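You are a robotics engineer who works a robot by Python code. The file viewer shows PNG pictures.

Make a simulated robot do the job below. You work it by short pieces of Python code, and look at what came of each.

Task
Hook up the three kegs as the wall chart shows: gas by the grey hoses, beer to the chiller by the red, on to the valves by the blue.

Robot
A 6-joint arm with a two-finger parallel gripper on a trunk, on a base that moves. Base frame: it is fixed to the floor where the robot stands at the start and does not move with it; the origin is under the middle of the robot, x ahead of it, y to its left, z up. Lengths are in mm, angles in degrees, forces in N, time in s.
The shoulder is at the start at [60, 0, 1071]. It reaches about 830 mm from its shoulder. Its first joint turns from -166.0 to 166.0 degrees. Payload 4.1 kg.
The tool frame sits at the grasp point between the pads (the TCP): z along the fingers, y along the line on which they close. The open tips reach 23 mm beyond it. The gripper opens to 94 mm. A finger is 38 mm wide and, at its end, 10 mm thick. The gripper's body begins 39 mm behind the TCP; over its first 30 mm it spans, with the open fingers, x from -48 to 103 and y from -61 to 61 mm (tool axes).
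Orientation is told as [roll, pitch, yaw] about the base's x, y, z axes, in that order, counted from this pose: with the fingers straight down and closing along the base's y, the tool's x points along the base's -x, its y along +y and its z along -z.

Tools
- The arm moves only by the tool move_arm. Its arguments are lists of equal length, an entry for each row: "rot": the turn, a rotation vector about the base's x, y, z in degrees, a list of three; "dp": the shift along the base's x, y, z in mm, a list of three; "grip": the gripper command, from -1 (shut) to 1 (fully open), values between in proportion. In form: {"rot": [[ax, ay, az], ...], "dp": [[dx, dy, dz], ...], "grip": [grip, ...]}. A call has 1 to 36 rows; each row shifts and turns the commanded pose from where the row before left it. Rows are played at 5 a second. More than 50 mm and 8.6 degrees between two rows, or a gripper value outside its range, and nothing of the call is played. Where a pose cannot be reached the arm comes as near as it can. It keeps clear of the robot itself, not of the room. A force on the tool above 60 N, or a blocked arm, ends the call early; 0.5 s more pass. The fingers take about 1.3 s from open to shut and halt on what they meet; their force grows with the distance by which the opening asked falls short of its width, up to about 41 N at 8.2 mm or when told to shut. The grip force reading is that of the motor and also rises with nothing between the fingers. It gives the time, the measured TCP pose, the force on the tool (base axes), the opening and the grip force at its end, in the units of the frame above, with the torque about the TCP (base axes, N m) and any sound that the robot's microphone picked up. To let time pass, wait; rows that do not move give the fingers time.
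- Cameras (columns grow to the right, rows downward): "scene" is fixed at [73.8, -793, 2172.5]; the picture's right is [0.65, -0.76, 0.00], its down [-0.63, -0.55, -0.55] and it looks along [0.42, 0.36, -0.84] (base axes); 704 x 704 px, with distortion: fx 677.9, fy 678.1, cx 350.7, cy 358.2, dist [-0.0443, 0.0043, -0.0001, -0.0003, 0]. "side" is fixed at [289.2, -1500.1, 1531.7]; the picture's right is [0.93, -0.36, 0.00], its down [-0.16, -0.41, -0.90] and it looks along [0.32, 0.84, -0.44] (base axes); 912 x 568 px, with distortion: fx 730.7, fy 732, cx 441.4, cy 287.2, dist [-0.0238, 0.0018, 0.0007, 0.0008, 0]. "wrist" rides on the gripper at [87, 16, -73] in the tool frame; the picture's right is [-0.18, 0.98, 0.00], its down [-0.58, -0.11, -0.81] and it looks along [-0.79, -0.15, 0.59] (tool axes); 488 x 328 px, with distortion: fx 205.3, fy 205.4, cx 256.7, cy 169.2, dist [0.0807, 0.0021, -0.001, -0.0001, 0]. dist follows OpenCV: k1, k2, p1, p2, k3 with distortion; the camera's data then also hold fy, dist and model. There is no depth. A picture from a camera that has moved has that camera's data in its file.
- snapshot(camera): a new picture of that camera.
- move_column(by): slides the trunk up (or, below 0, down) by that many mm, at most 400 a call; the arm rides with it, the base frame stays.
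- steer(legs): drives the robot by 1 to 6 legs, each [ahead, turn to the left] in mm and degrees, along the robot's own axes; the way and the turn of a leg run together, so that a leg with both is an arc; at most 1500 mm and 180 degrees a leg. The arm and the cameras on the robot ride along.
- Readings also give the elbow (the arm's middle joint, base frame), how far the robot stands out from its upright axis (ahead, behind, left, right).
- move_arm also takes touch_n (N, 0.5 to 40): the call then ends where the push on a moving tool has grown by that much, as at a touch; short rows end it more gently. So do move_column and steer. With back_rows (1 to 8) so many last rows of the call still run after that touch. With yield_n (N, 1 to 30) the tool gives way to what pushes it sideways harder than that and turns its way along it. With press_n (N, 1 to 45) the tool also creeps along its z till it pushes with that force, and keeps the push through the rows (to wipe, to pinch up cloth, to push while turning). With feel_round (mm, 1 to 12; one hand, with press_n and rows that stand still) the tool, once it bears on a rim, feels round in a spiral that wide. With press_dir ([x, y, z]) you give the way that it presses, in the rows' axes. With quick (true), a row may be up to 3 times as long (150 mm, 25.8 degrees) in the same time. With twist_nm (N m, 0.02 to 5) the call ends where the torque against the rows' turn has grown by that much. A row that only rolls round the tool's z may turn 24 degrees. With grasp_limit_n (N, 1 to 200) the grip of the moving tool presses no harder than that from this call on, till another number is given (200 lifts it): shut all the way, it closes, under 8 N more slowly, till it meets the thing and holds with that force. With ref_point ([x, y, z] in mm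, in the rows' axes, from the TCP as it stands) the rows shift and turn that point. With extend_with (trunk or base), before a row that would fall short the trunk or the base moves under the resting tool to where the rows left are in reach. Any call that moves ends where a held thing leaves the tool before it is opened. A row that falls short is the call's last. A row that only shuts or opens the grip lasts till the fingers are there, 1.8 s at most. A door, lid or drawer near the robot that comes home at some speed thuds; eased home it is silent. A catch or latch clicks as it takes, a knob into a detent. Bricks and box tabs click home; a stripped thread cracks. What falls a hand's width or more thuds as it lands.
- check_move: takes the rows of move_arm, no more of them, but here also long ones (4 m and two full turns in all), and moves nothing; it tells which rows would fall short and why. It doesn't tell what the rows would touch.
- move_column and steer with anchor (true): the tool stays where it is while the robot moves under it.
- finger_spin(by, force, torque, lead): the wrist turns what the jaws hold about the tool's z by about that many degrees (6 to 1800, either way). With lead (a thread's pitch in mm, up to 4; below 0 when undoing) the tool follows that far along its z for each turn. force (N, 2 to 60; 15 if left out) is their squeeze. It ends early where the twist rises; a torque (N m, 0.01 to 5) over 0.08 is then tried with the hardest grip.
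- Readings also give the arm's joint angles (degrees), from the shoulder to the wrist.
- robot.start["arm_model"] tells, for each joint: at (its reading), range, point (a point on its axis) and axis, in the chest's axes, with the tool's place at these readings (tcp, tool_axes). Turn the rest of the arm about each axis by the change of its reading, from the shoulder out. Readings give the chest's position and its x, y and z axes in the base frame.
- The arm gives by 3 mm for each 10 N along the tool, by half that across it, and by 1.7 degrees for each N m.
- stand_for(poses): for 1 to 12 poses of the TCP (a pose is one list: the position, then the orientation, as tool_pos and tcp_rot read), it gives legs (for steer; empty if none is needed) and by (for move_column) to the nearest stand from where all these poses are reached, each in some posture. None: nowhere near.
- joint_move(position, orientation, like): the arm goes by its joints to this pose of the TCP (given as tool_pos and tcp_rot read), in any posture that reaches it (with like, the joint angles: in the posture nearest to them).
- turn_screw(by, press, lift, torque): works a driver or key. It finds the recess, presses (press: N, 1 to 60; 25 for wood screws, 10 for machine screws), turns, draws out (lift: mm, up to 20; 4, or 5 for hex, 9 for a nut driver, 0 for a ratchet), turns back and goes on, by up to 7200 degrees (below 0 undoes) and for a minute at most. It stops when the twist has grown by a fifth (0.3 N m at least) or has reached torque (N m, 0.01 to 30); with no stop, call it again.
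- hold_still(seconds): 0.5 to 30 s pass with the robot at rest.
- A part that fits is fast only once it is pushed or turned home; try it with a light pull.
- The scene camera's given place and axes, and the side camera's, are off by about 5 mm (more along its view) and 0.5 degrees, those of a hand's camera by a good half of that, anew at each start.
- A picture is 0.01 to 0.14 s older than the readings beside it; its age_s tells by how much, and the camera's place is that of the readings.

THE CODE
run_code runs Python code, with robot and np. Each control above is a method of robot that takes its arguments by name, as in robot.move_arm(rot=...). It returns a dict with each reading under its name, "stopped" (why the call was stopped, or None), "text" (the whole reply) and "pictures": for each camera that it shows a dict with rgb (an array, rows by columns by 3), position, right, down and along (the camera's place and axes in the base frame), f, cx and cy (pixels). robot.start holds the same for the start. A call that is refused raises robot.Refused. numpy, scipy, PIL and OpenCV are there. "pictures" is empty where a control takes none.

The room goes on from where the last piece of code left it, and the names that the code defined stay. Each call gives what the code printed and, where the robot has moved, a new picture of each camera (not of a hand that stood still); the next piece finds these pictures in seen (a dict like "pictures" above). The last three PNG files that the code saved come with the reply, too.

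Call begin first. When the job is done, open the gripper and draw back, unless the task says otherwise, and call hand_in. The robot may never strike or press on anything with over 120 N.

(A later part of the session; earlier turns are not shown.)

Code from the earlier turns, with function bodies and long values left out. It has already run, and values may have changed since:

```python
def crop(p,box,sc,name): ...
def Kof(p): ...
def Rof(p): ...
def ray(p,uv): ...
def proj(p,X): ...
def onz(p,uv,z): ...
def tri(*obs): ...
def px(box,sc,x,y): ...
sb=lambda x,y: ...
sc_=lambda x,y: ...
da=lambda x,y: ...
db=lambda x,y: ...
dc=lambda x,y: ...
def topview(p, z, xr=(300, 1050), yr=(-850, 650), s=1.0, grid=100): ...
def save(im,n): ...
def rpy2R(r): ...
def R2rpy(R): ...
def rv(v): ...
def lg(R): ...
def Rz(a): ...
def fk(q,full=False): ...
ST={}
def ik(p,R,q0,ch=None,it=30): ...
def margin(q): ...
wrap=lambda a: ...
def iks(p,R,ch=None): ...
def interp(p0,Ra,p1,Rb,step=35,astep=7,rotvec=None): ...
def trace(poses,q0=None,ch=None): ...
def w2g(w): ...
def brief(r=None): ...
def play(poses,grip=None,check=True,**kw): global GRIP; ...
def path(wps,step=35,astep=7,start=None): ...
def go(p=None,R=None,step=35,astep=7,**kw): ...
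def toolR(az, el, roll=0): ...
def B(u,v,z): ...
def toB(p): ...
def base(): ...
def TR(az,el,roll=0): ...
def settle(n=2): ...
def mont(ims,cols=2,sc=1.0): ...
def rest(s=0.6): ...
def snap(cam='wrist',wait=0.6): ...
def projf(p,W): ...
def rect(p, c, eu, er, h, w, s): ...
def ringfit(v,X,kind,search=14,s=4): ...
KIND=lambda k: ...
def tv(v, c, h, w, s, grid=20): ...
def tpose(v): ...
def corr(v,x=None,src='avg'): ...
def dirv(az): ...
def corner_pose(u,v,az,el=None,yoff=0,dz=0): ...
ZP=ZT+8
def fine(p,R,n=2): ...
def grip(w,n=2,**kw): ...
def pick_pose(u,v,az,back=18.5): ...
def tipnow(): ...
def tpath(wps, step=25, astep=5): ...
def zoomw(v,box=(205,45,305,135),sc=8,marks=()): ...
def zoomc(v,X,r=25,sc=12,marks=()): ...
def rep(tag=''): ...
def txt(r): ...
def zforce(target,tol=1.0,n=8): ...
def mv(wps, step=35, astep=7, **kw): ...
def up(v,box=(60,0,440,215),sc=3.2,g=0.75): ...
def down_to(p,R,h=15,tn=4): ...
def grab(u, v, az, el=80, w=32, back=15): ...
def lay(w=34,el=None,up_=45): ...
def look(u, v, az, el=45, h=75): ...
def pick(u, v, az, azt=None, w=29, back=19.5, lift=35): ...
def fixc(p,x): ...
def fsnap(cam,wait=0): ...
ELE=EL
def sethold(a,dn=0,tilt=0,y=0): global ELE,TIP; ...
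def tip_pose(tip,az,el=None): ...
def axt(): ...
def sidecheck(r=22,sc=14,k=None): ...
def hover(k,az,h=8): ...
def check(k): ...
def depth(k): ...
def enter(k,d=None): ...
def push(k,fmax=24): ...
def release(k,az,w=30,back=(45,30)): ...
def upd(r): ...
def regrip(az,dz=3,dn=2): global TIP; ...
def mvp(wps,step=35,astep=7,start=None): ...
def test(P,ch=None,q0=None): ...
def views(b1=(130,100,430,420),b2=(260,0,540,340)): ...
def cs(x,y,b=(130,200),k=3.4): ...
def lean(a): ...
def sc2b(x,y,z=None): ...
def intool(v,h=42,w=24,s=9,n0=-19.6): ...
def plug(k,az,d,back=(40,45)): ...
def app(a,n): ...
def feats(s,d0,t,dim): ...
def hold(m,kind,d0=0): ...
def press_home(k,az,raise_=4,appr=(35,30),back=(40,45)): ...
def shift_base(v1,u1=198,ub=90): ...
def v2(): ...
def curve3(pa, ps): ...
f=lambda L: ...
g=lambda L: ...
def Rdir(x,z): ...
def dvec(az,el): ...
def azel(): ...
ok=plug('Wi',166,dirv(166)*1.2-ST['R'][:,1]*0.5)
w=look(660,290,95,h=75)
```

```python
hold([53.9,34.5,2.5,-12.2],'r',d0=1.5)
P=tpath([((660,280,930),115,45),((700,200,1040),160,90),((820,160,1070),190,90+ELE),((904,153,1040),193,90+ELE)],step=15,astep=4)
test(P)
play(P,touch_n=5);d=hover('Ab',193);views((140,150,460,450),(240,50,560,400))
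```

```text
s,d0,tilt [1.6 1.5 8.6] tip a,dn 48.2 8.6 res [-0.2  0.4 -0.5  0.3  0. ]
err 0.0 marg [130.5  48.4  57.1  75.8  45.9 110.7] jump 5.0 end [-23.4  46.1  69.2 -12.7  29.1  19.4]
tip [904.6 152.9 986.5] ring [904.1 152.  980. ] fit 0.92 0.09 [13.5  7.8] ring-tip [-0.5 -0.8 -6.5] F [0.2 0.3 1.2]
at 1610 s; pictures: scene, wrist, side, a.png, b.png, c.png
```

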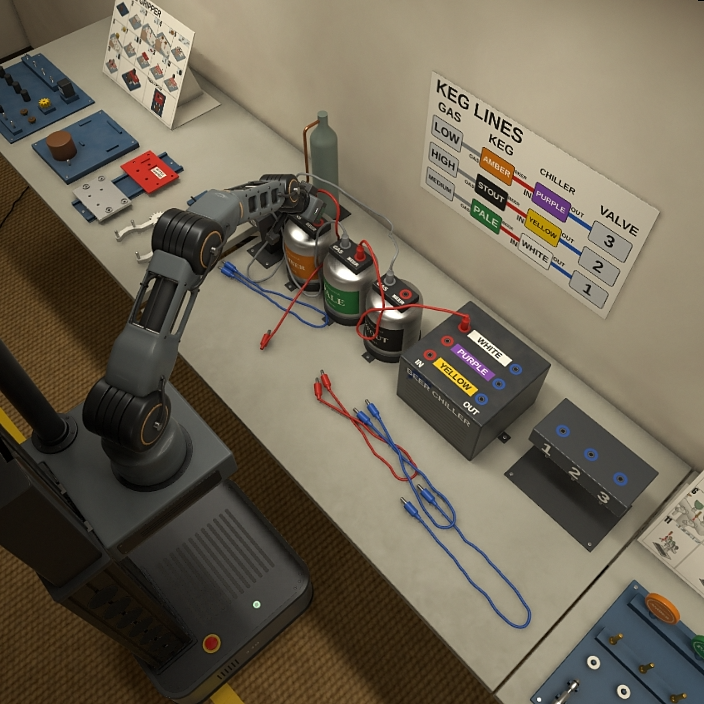

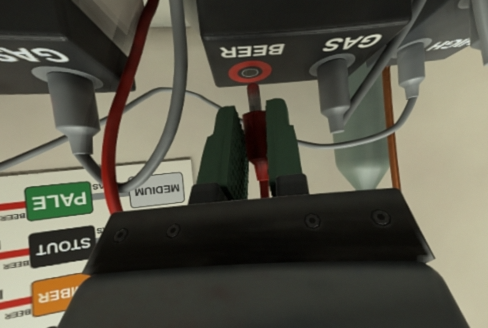

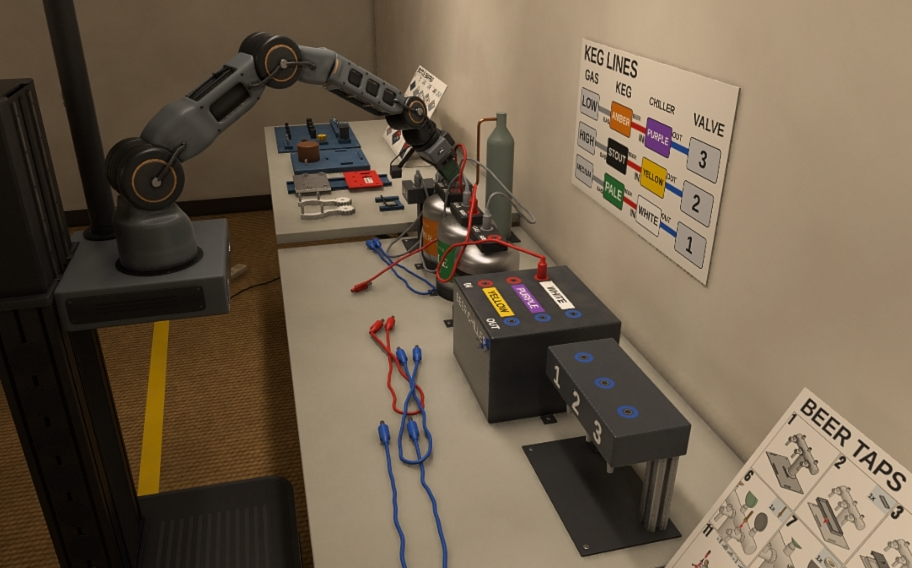

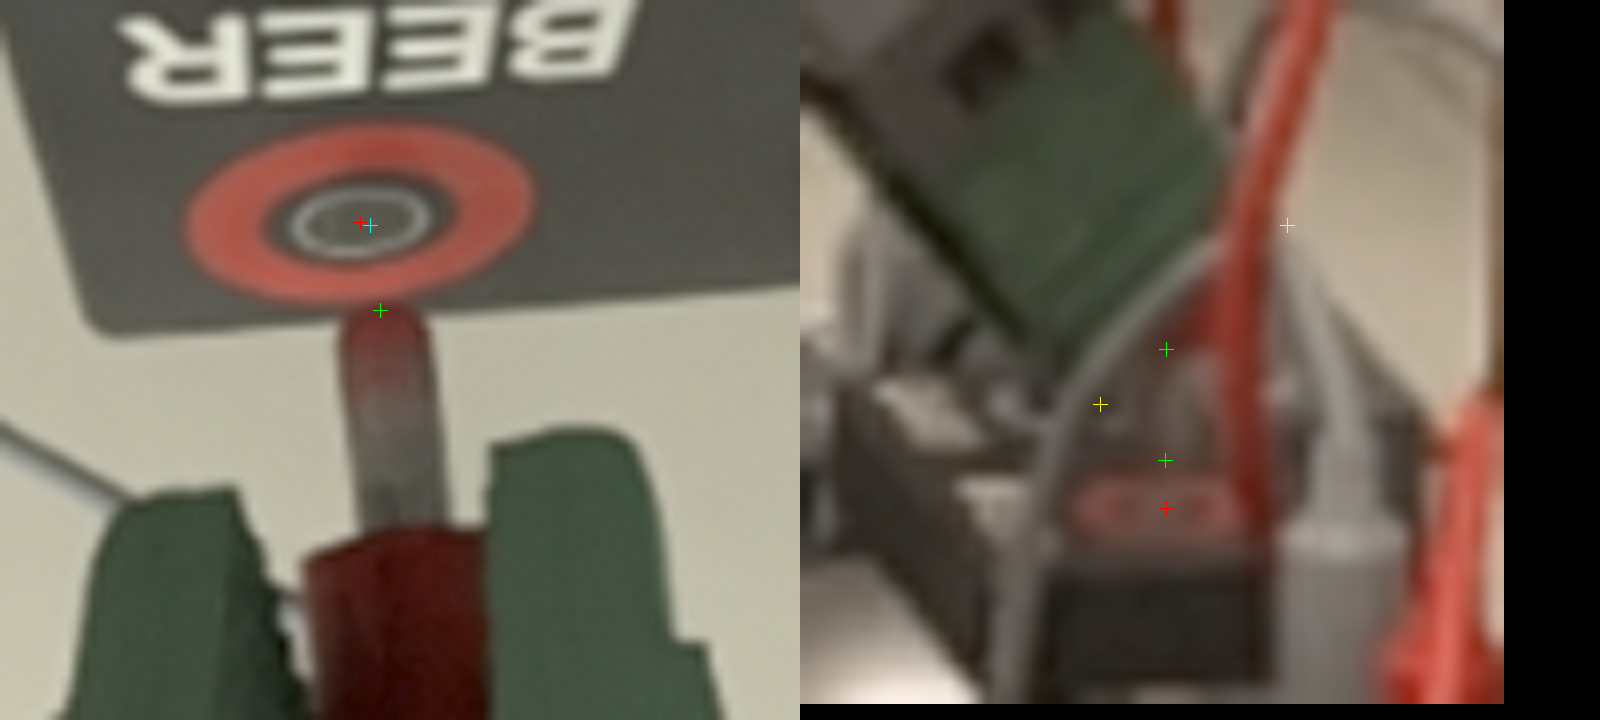

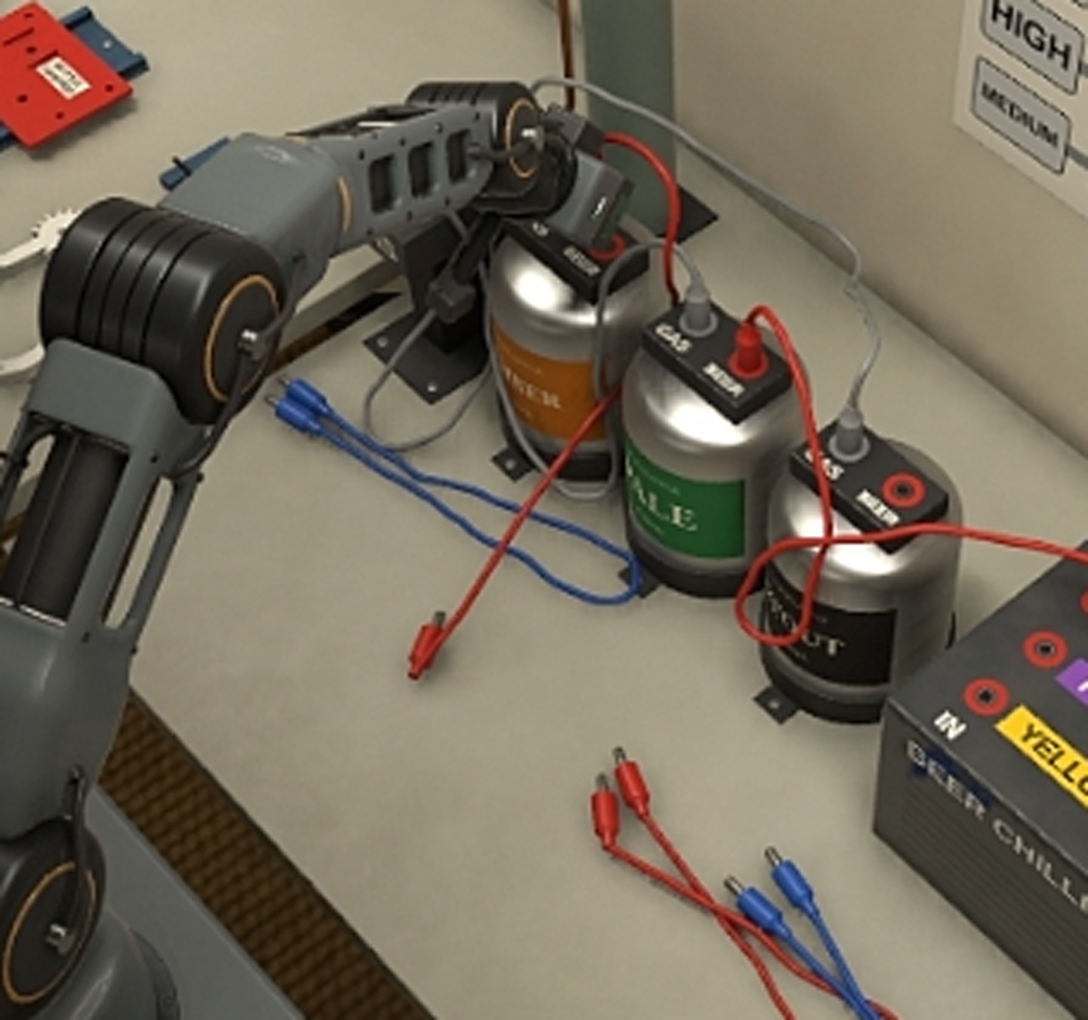

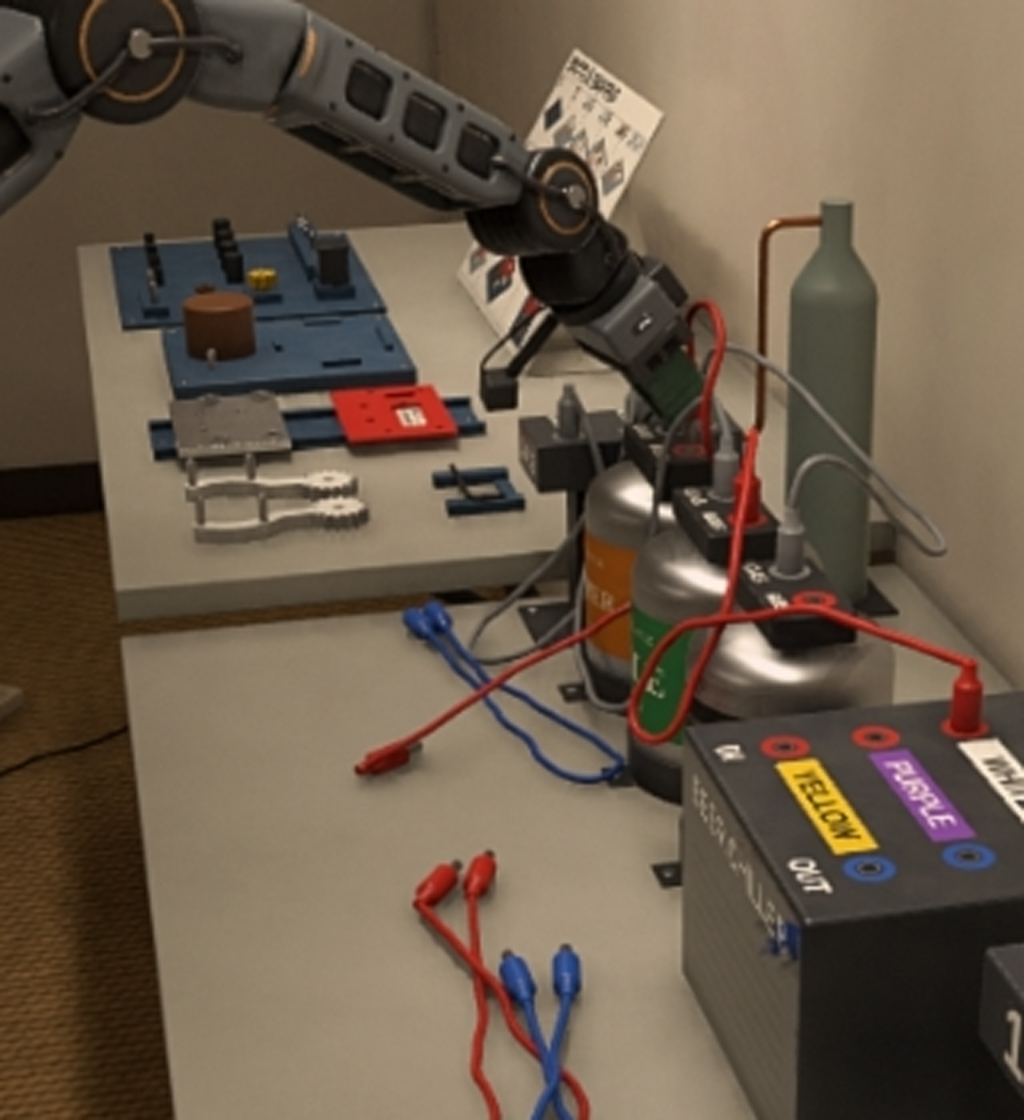

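```python
ok=plug('Ab',193,d-dirv(193)*0.7-ST['R'][:,1]*0.3);print(ok)
```

```text
entered 5.4 tip [904.4 152.5 974.6] F [1.5 0.5 1.7] T [0.01, -0.07, -0.01] w 15.4  {}
  d 5.8 F [-1.3  0.   3.8]   d 8.5 F [-0.4  1.6  3. ]   d 11.7 F [-1.3  0.7  2.6]   d 12.0 F [-2.   0.4  4.2]   d 11.7 F [-2.   0.1  7.3]   d 13.0 F [-2.5  0.7  8.4]   d 13.7 F [-3.  -0.1 11.3]   d 14.1 F [-2.8  0.6 11.8]   d 16.2 F [-2.8  1.3 11.6]   d 16.2 F [-2.   0.6 13.2]   d 16.2 F [-2.7  0.6 14.9]   d 16.2 F [-0.8  0.4 16.3]   d 16.2 F [-1.9  1.  20.7]   d 16.2 F [-1.9  0.5 20.8]   d 16.2 F [-1.4 -1.2 22.4] 
pushed 16.2 heard False tip [906.1 152.  963.8] F [-1.4 -1.2 22.4] T [-0.06, 0.04, -0.1] w 15.4  {}
regripped tip [904.2 152.7 964.7] F [-0.1  2.3  0.7] T [0.06, -0.02, 0.03] w 16.4  {}
  d 15.3 F [-0.5 -0.2  4. ]   d 15.3 F [-2.   1.4  7. ]   d 15.3 F [-2.2  1.3  9.3] [heard snap ]   d 17.3 F [-2.4  1.5 10.3] snap
pushed 17.2 heard True tip [906.2 151.5 962.8] F [-2.  -0.4 17.6] T [0.06, -0.19, -0.02] w 16.1  {}
pull 17.0 tip [904.9 152.1 963. ] F [-1.   2.9 -5.4] T [0.1, 0.11, -0.01] w 15.9  {}
clear tip [ 866.2  142.  1009.7] F [ 0.2 -0.3 -0.1] T [-0.01, 0.02, -0.01] w 30.2  {}
True
at 1647 s; pictures: scene, wrist, side, b.png
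```

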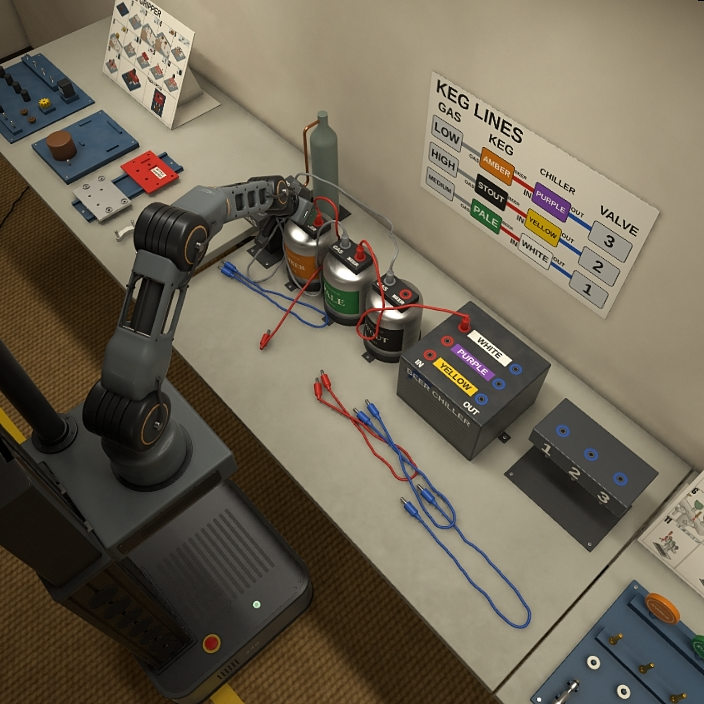

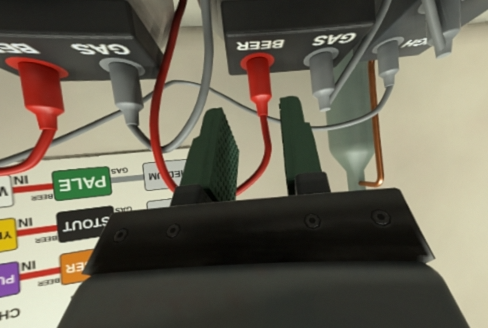

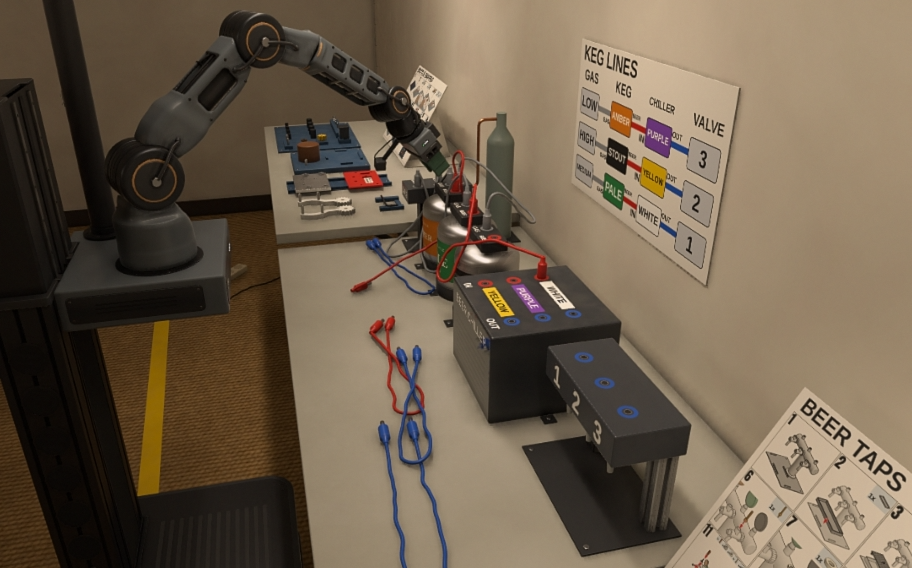

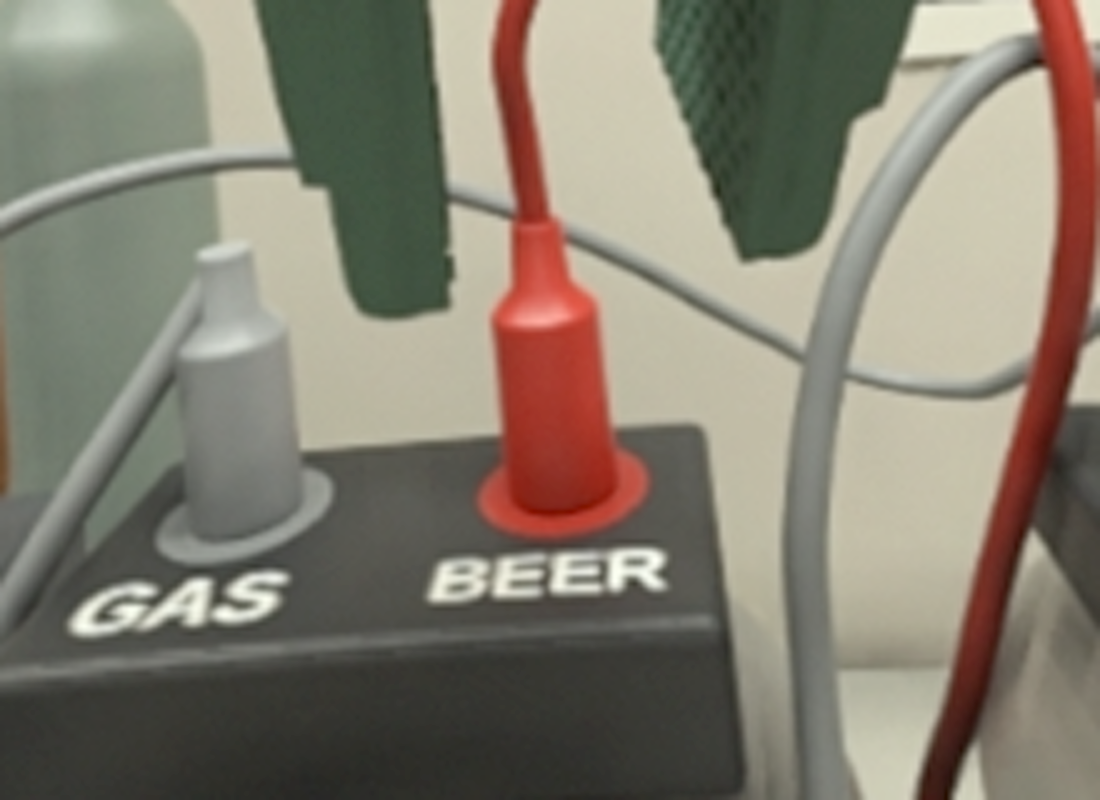

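```python
press_home('Ab',193)
mv([((790,130,1080),190,112),((660,70,980),200,95),((650,60,880),210,88)],grip=1,touch_n=5)
w=corr(snap());save(tv(w,(650,60,ZP),60,60,7,10),'a.png')
```

```text
held tip [905.2 153.5 961.7] F [ 0.1 -2.3  1. ] T [-0.07, -0.06, -0.05] w 16.4  {}
  d 18.3 F 4.4  d 18.3 F 7.0  d 18.3 F 9.7  d 18.4 F 13.3  d 18.3 F 13.7  d 18.2 F 16.2  d 18.3 F 16.4  d 18.4 F 20.1
moved -0.1
at 1681 s; pictures: scene, wrist, side, b.png, a.png
```

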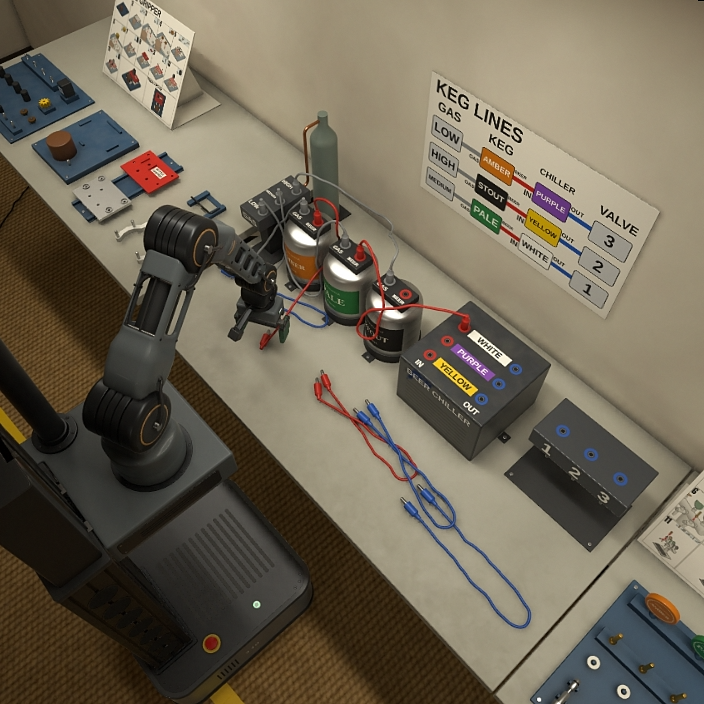

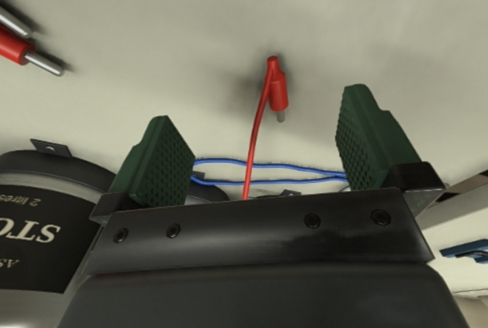

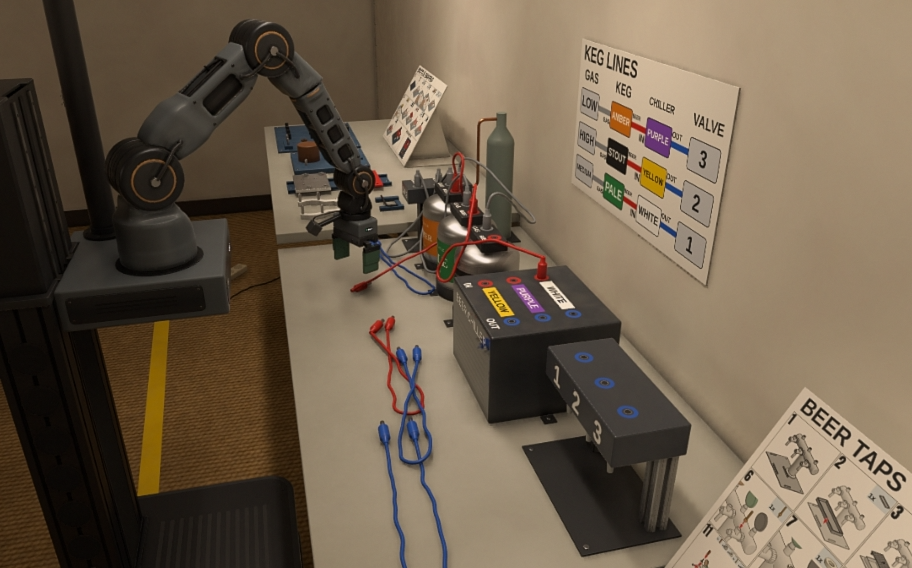

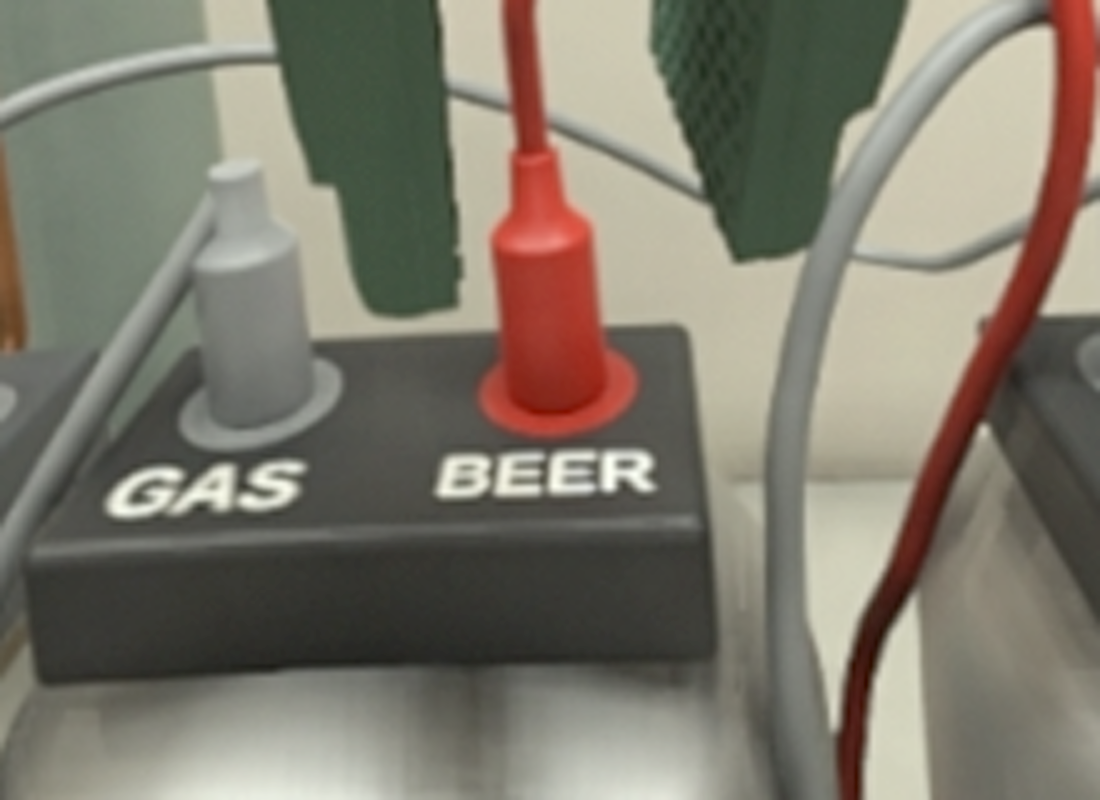

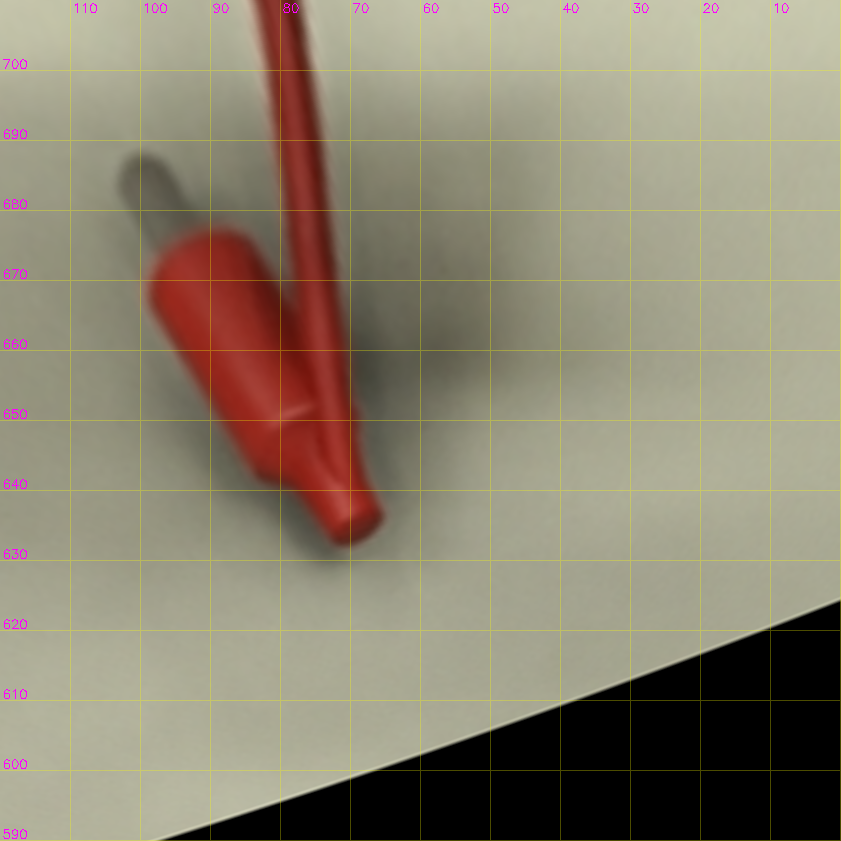

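```python
grab(689.5,102.6,211.3,el=90,w=15,back=19)
t0=toB(ST['p']);rear=np.array([634.5,69.])
W=[((*(t0[:2]),t0[2]+6),211.3,90)]
for f in np.linspace(0,1,6)[1:]:
    h=31.3+f*75;r=rear+f*np.array([-25,0]);W.append(((*(r+64.5*np.array([np.cos(np.radians(h)),np.sin(np.radians(h))])),t0[2]+6),h+180,90))
mv(W,step=8,astep=5,touch_n=5);lay(w=26);rest(1)
mv([((590,100,900),200,90),((600,70,900),105,60)],grip=1)
w=look(600,95,105,h=70);views((140,200,460,450),(240,150,560,400))
```

```text
t 1686.7 p [697.8  16.4 802.7] rpy [0.1, 0.0, 24.2] F [0.1 0.7 0.2] w 6.4 40.5 q [-25.5  61.7  91.6  -0.1  26.7  -6. ] stop: None
at 1704 s; pictures: scene, wrist, side, a.png, b.png, c.png
```

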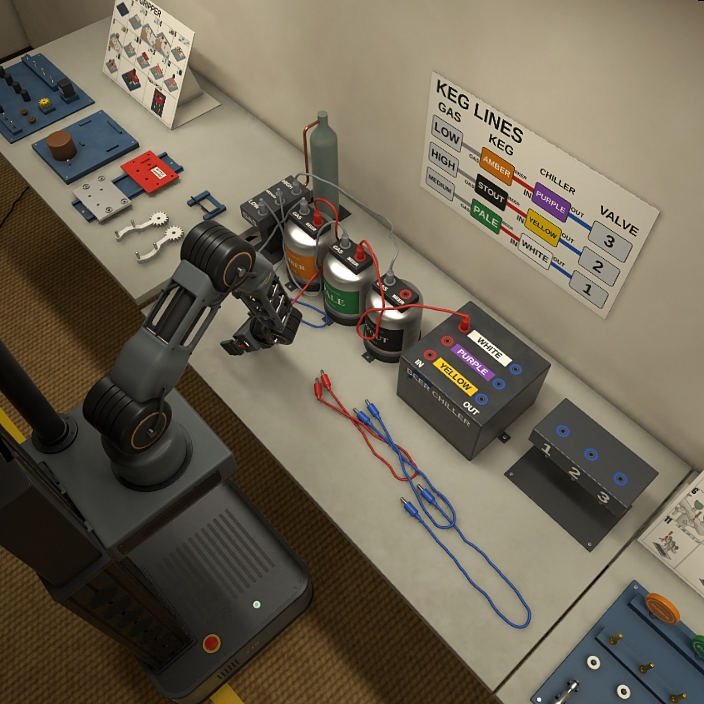

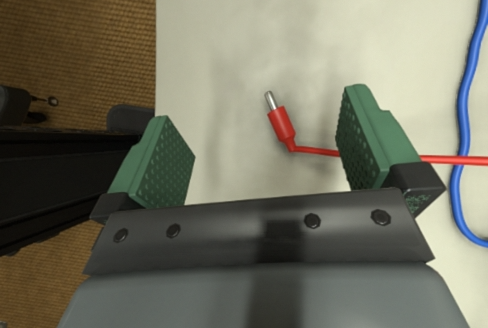

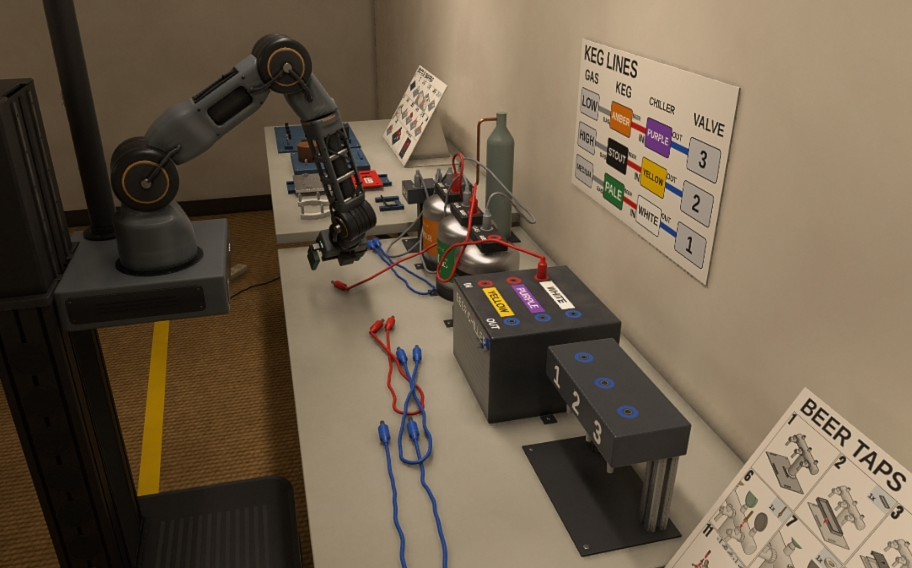

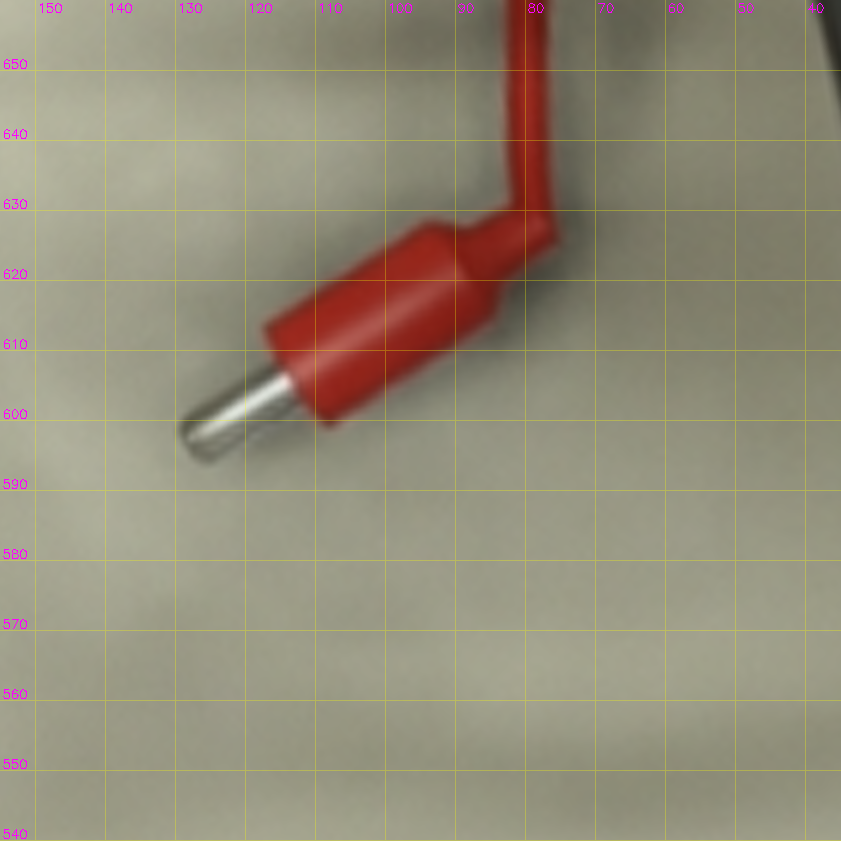

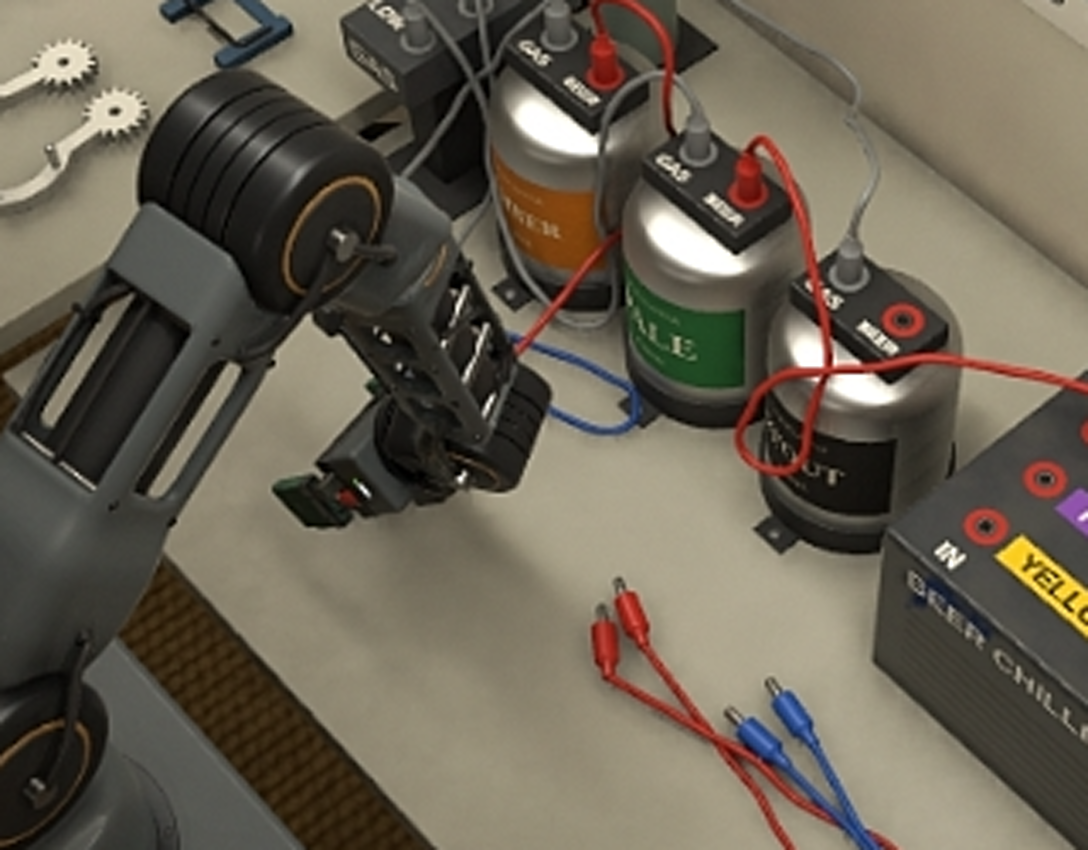

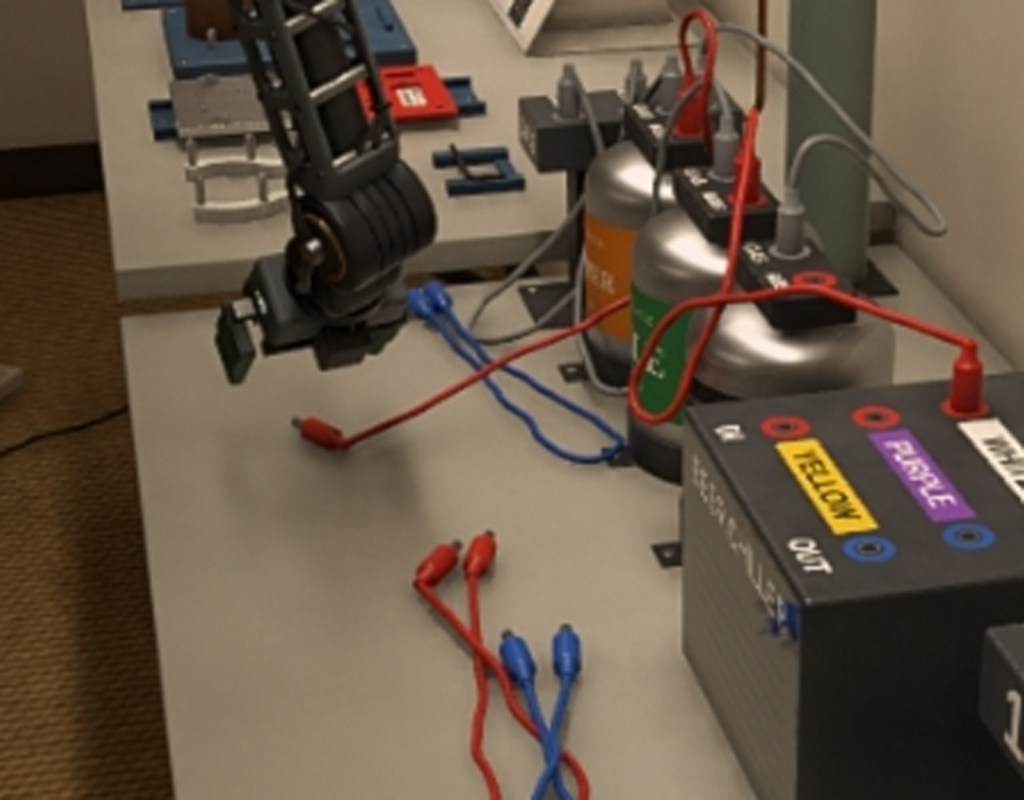

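```python
c=pick(606.2,112.7,122,w=29)
```

```text
STOP stopped in row 9: the force on the tool changed by as much as was asked; the commanded pose now lies on the row's line, as far along as the tool got
touch at dz 0.3
z 808.1 F [ 0.4 -0.3  0.7]
t 1712.2 p [629.9   8.3 808.2] rpy [0.0, 62.0, -65.1] F [-0.4 -0.4  1.3] w 15.6 40.7 q [-7.2 74.2 87.5 58.  70.8 17.6] stop: None
t 1714.1 p [629.7   9.9 842.9] rpy [0.0, 62.1, -65.2] F [ 0.  -0.6  0.1] w 15.7 41.1 q [-7.2 68.1 92.3 57.7 71.4 18.7] stop: None
at 1714 s; pictures: scene, wrist, side, a.png
```

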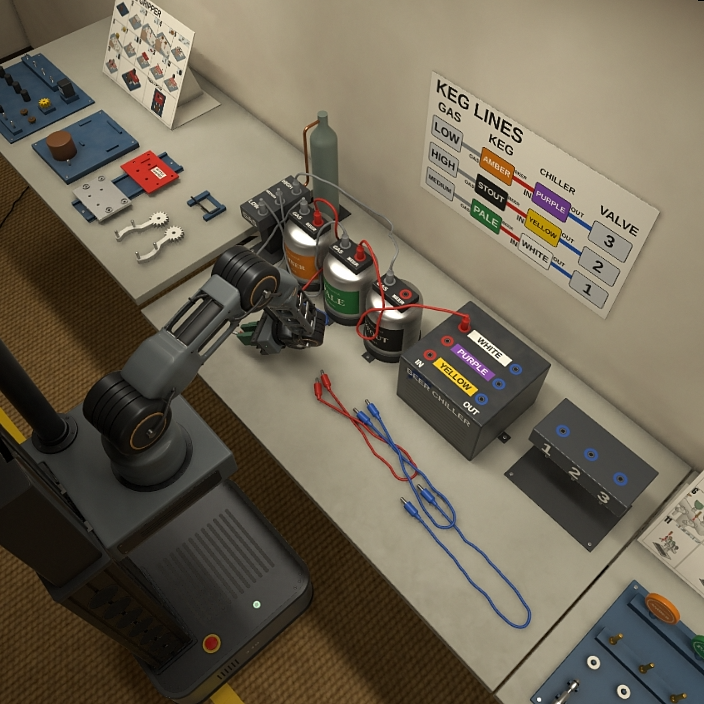

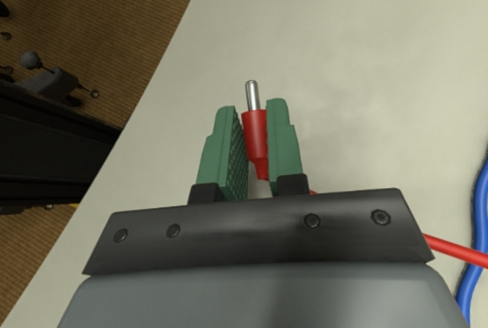

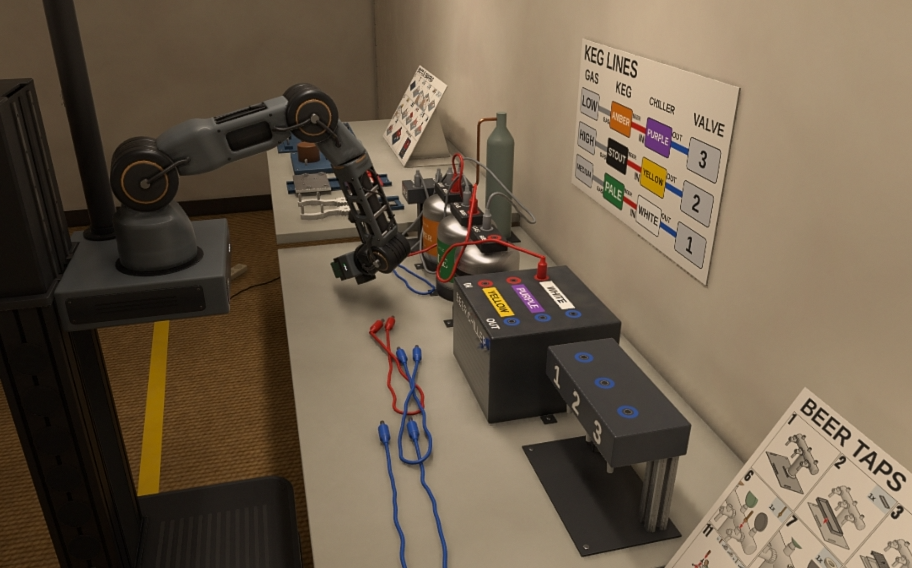

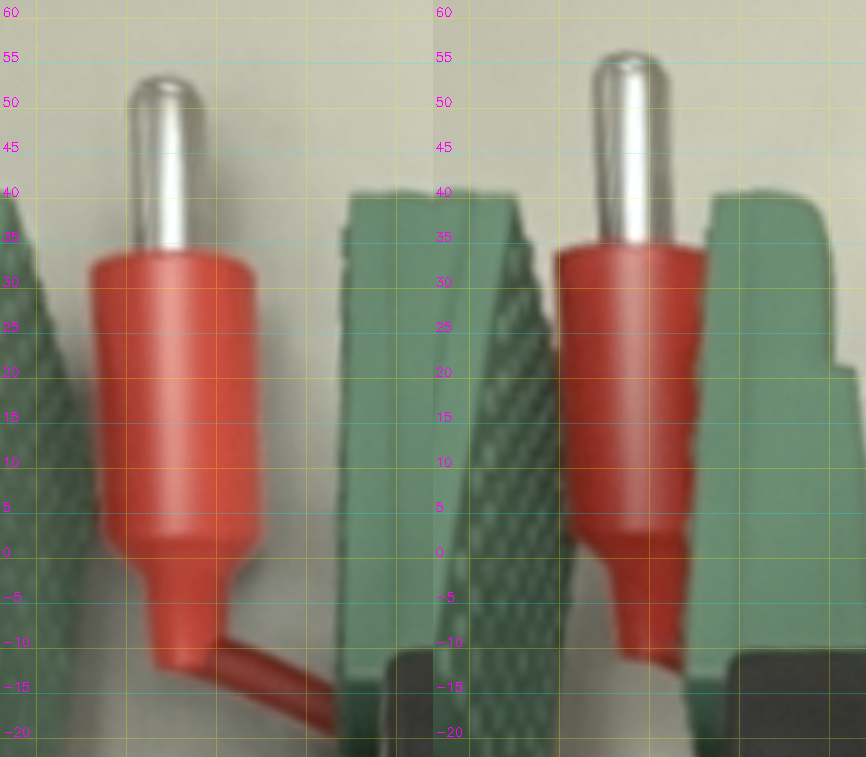

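```python
hold([56.3,35.1,2.8,-11.4],'r',d0=2)
P=tpath([((610,90,900),135,40),((620,40,1020),165,75),((660,-80,1080),172,110),((760,-220,1070),168,90+ELE)],step=15,astep=4)
test(P)
play(P,touch_n=5);brief();v=snap();save(mont([intool(c),intool(v)],2),'a.png');views((220,170,520,450),(330,100,630,400))
```

```text
s,d0,tilt [ 2.3  1.8 12.6] tip a,dn 48.3 12.1 res [-0.4  1.2 -1.1  0.3 -0.3]
err 0.0 marg [148.2  52.3  23.4 109.5  42.7 143.3] jump 6.0 end [ 13.8  12.7 118.5   8.8   8.3 -10.1]
t 1735.7 p [ 709.8 -308.  1115.5] rpy [0.0, -40.8, -18.9] F [-0.6 -0.5  0.1] w 16.5 41.3 q [ 14.   12.8 118.7  10.6   7.8 -12.1] stop: None
at 1737 s; pictures: scene, wrist, side, a.png, b.png, c.png
```

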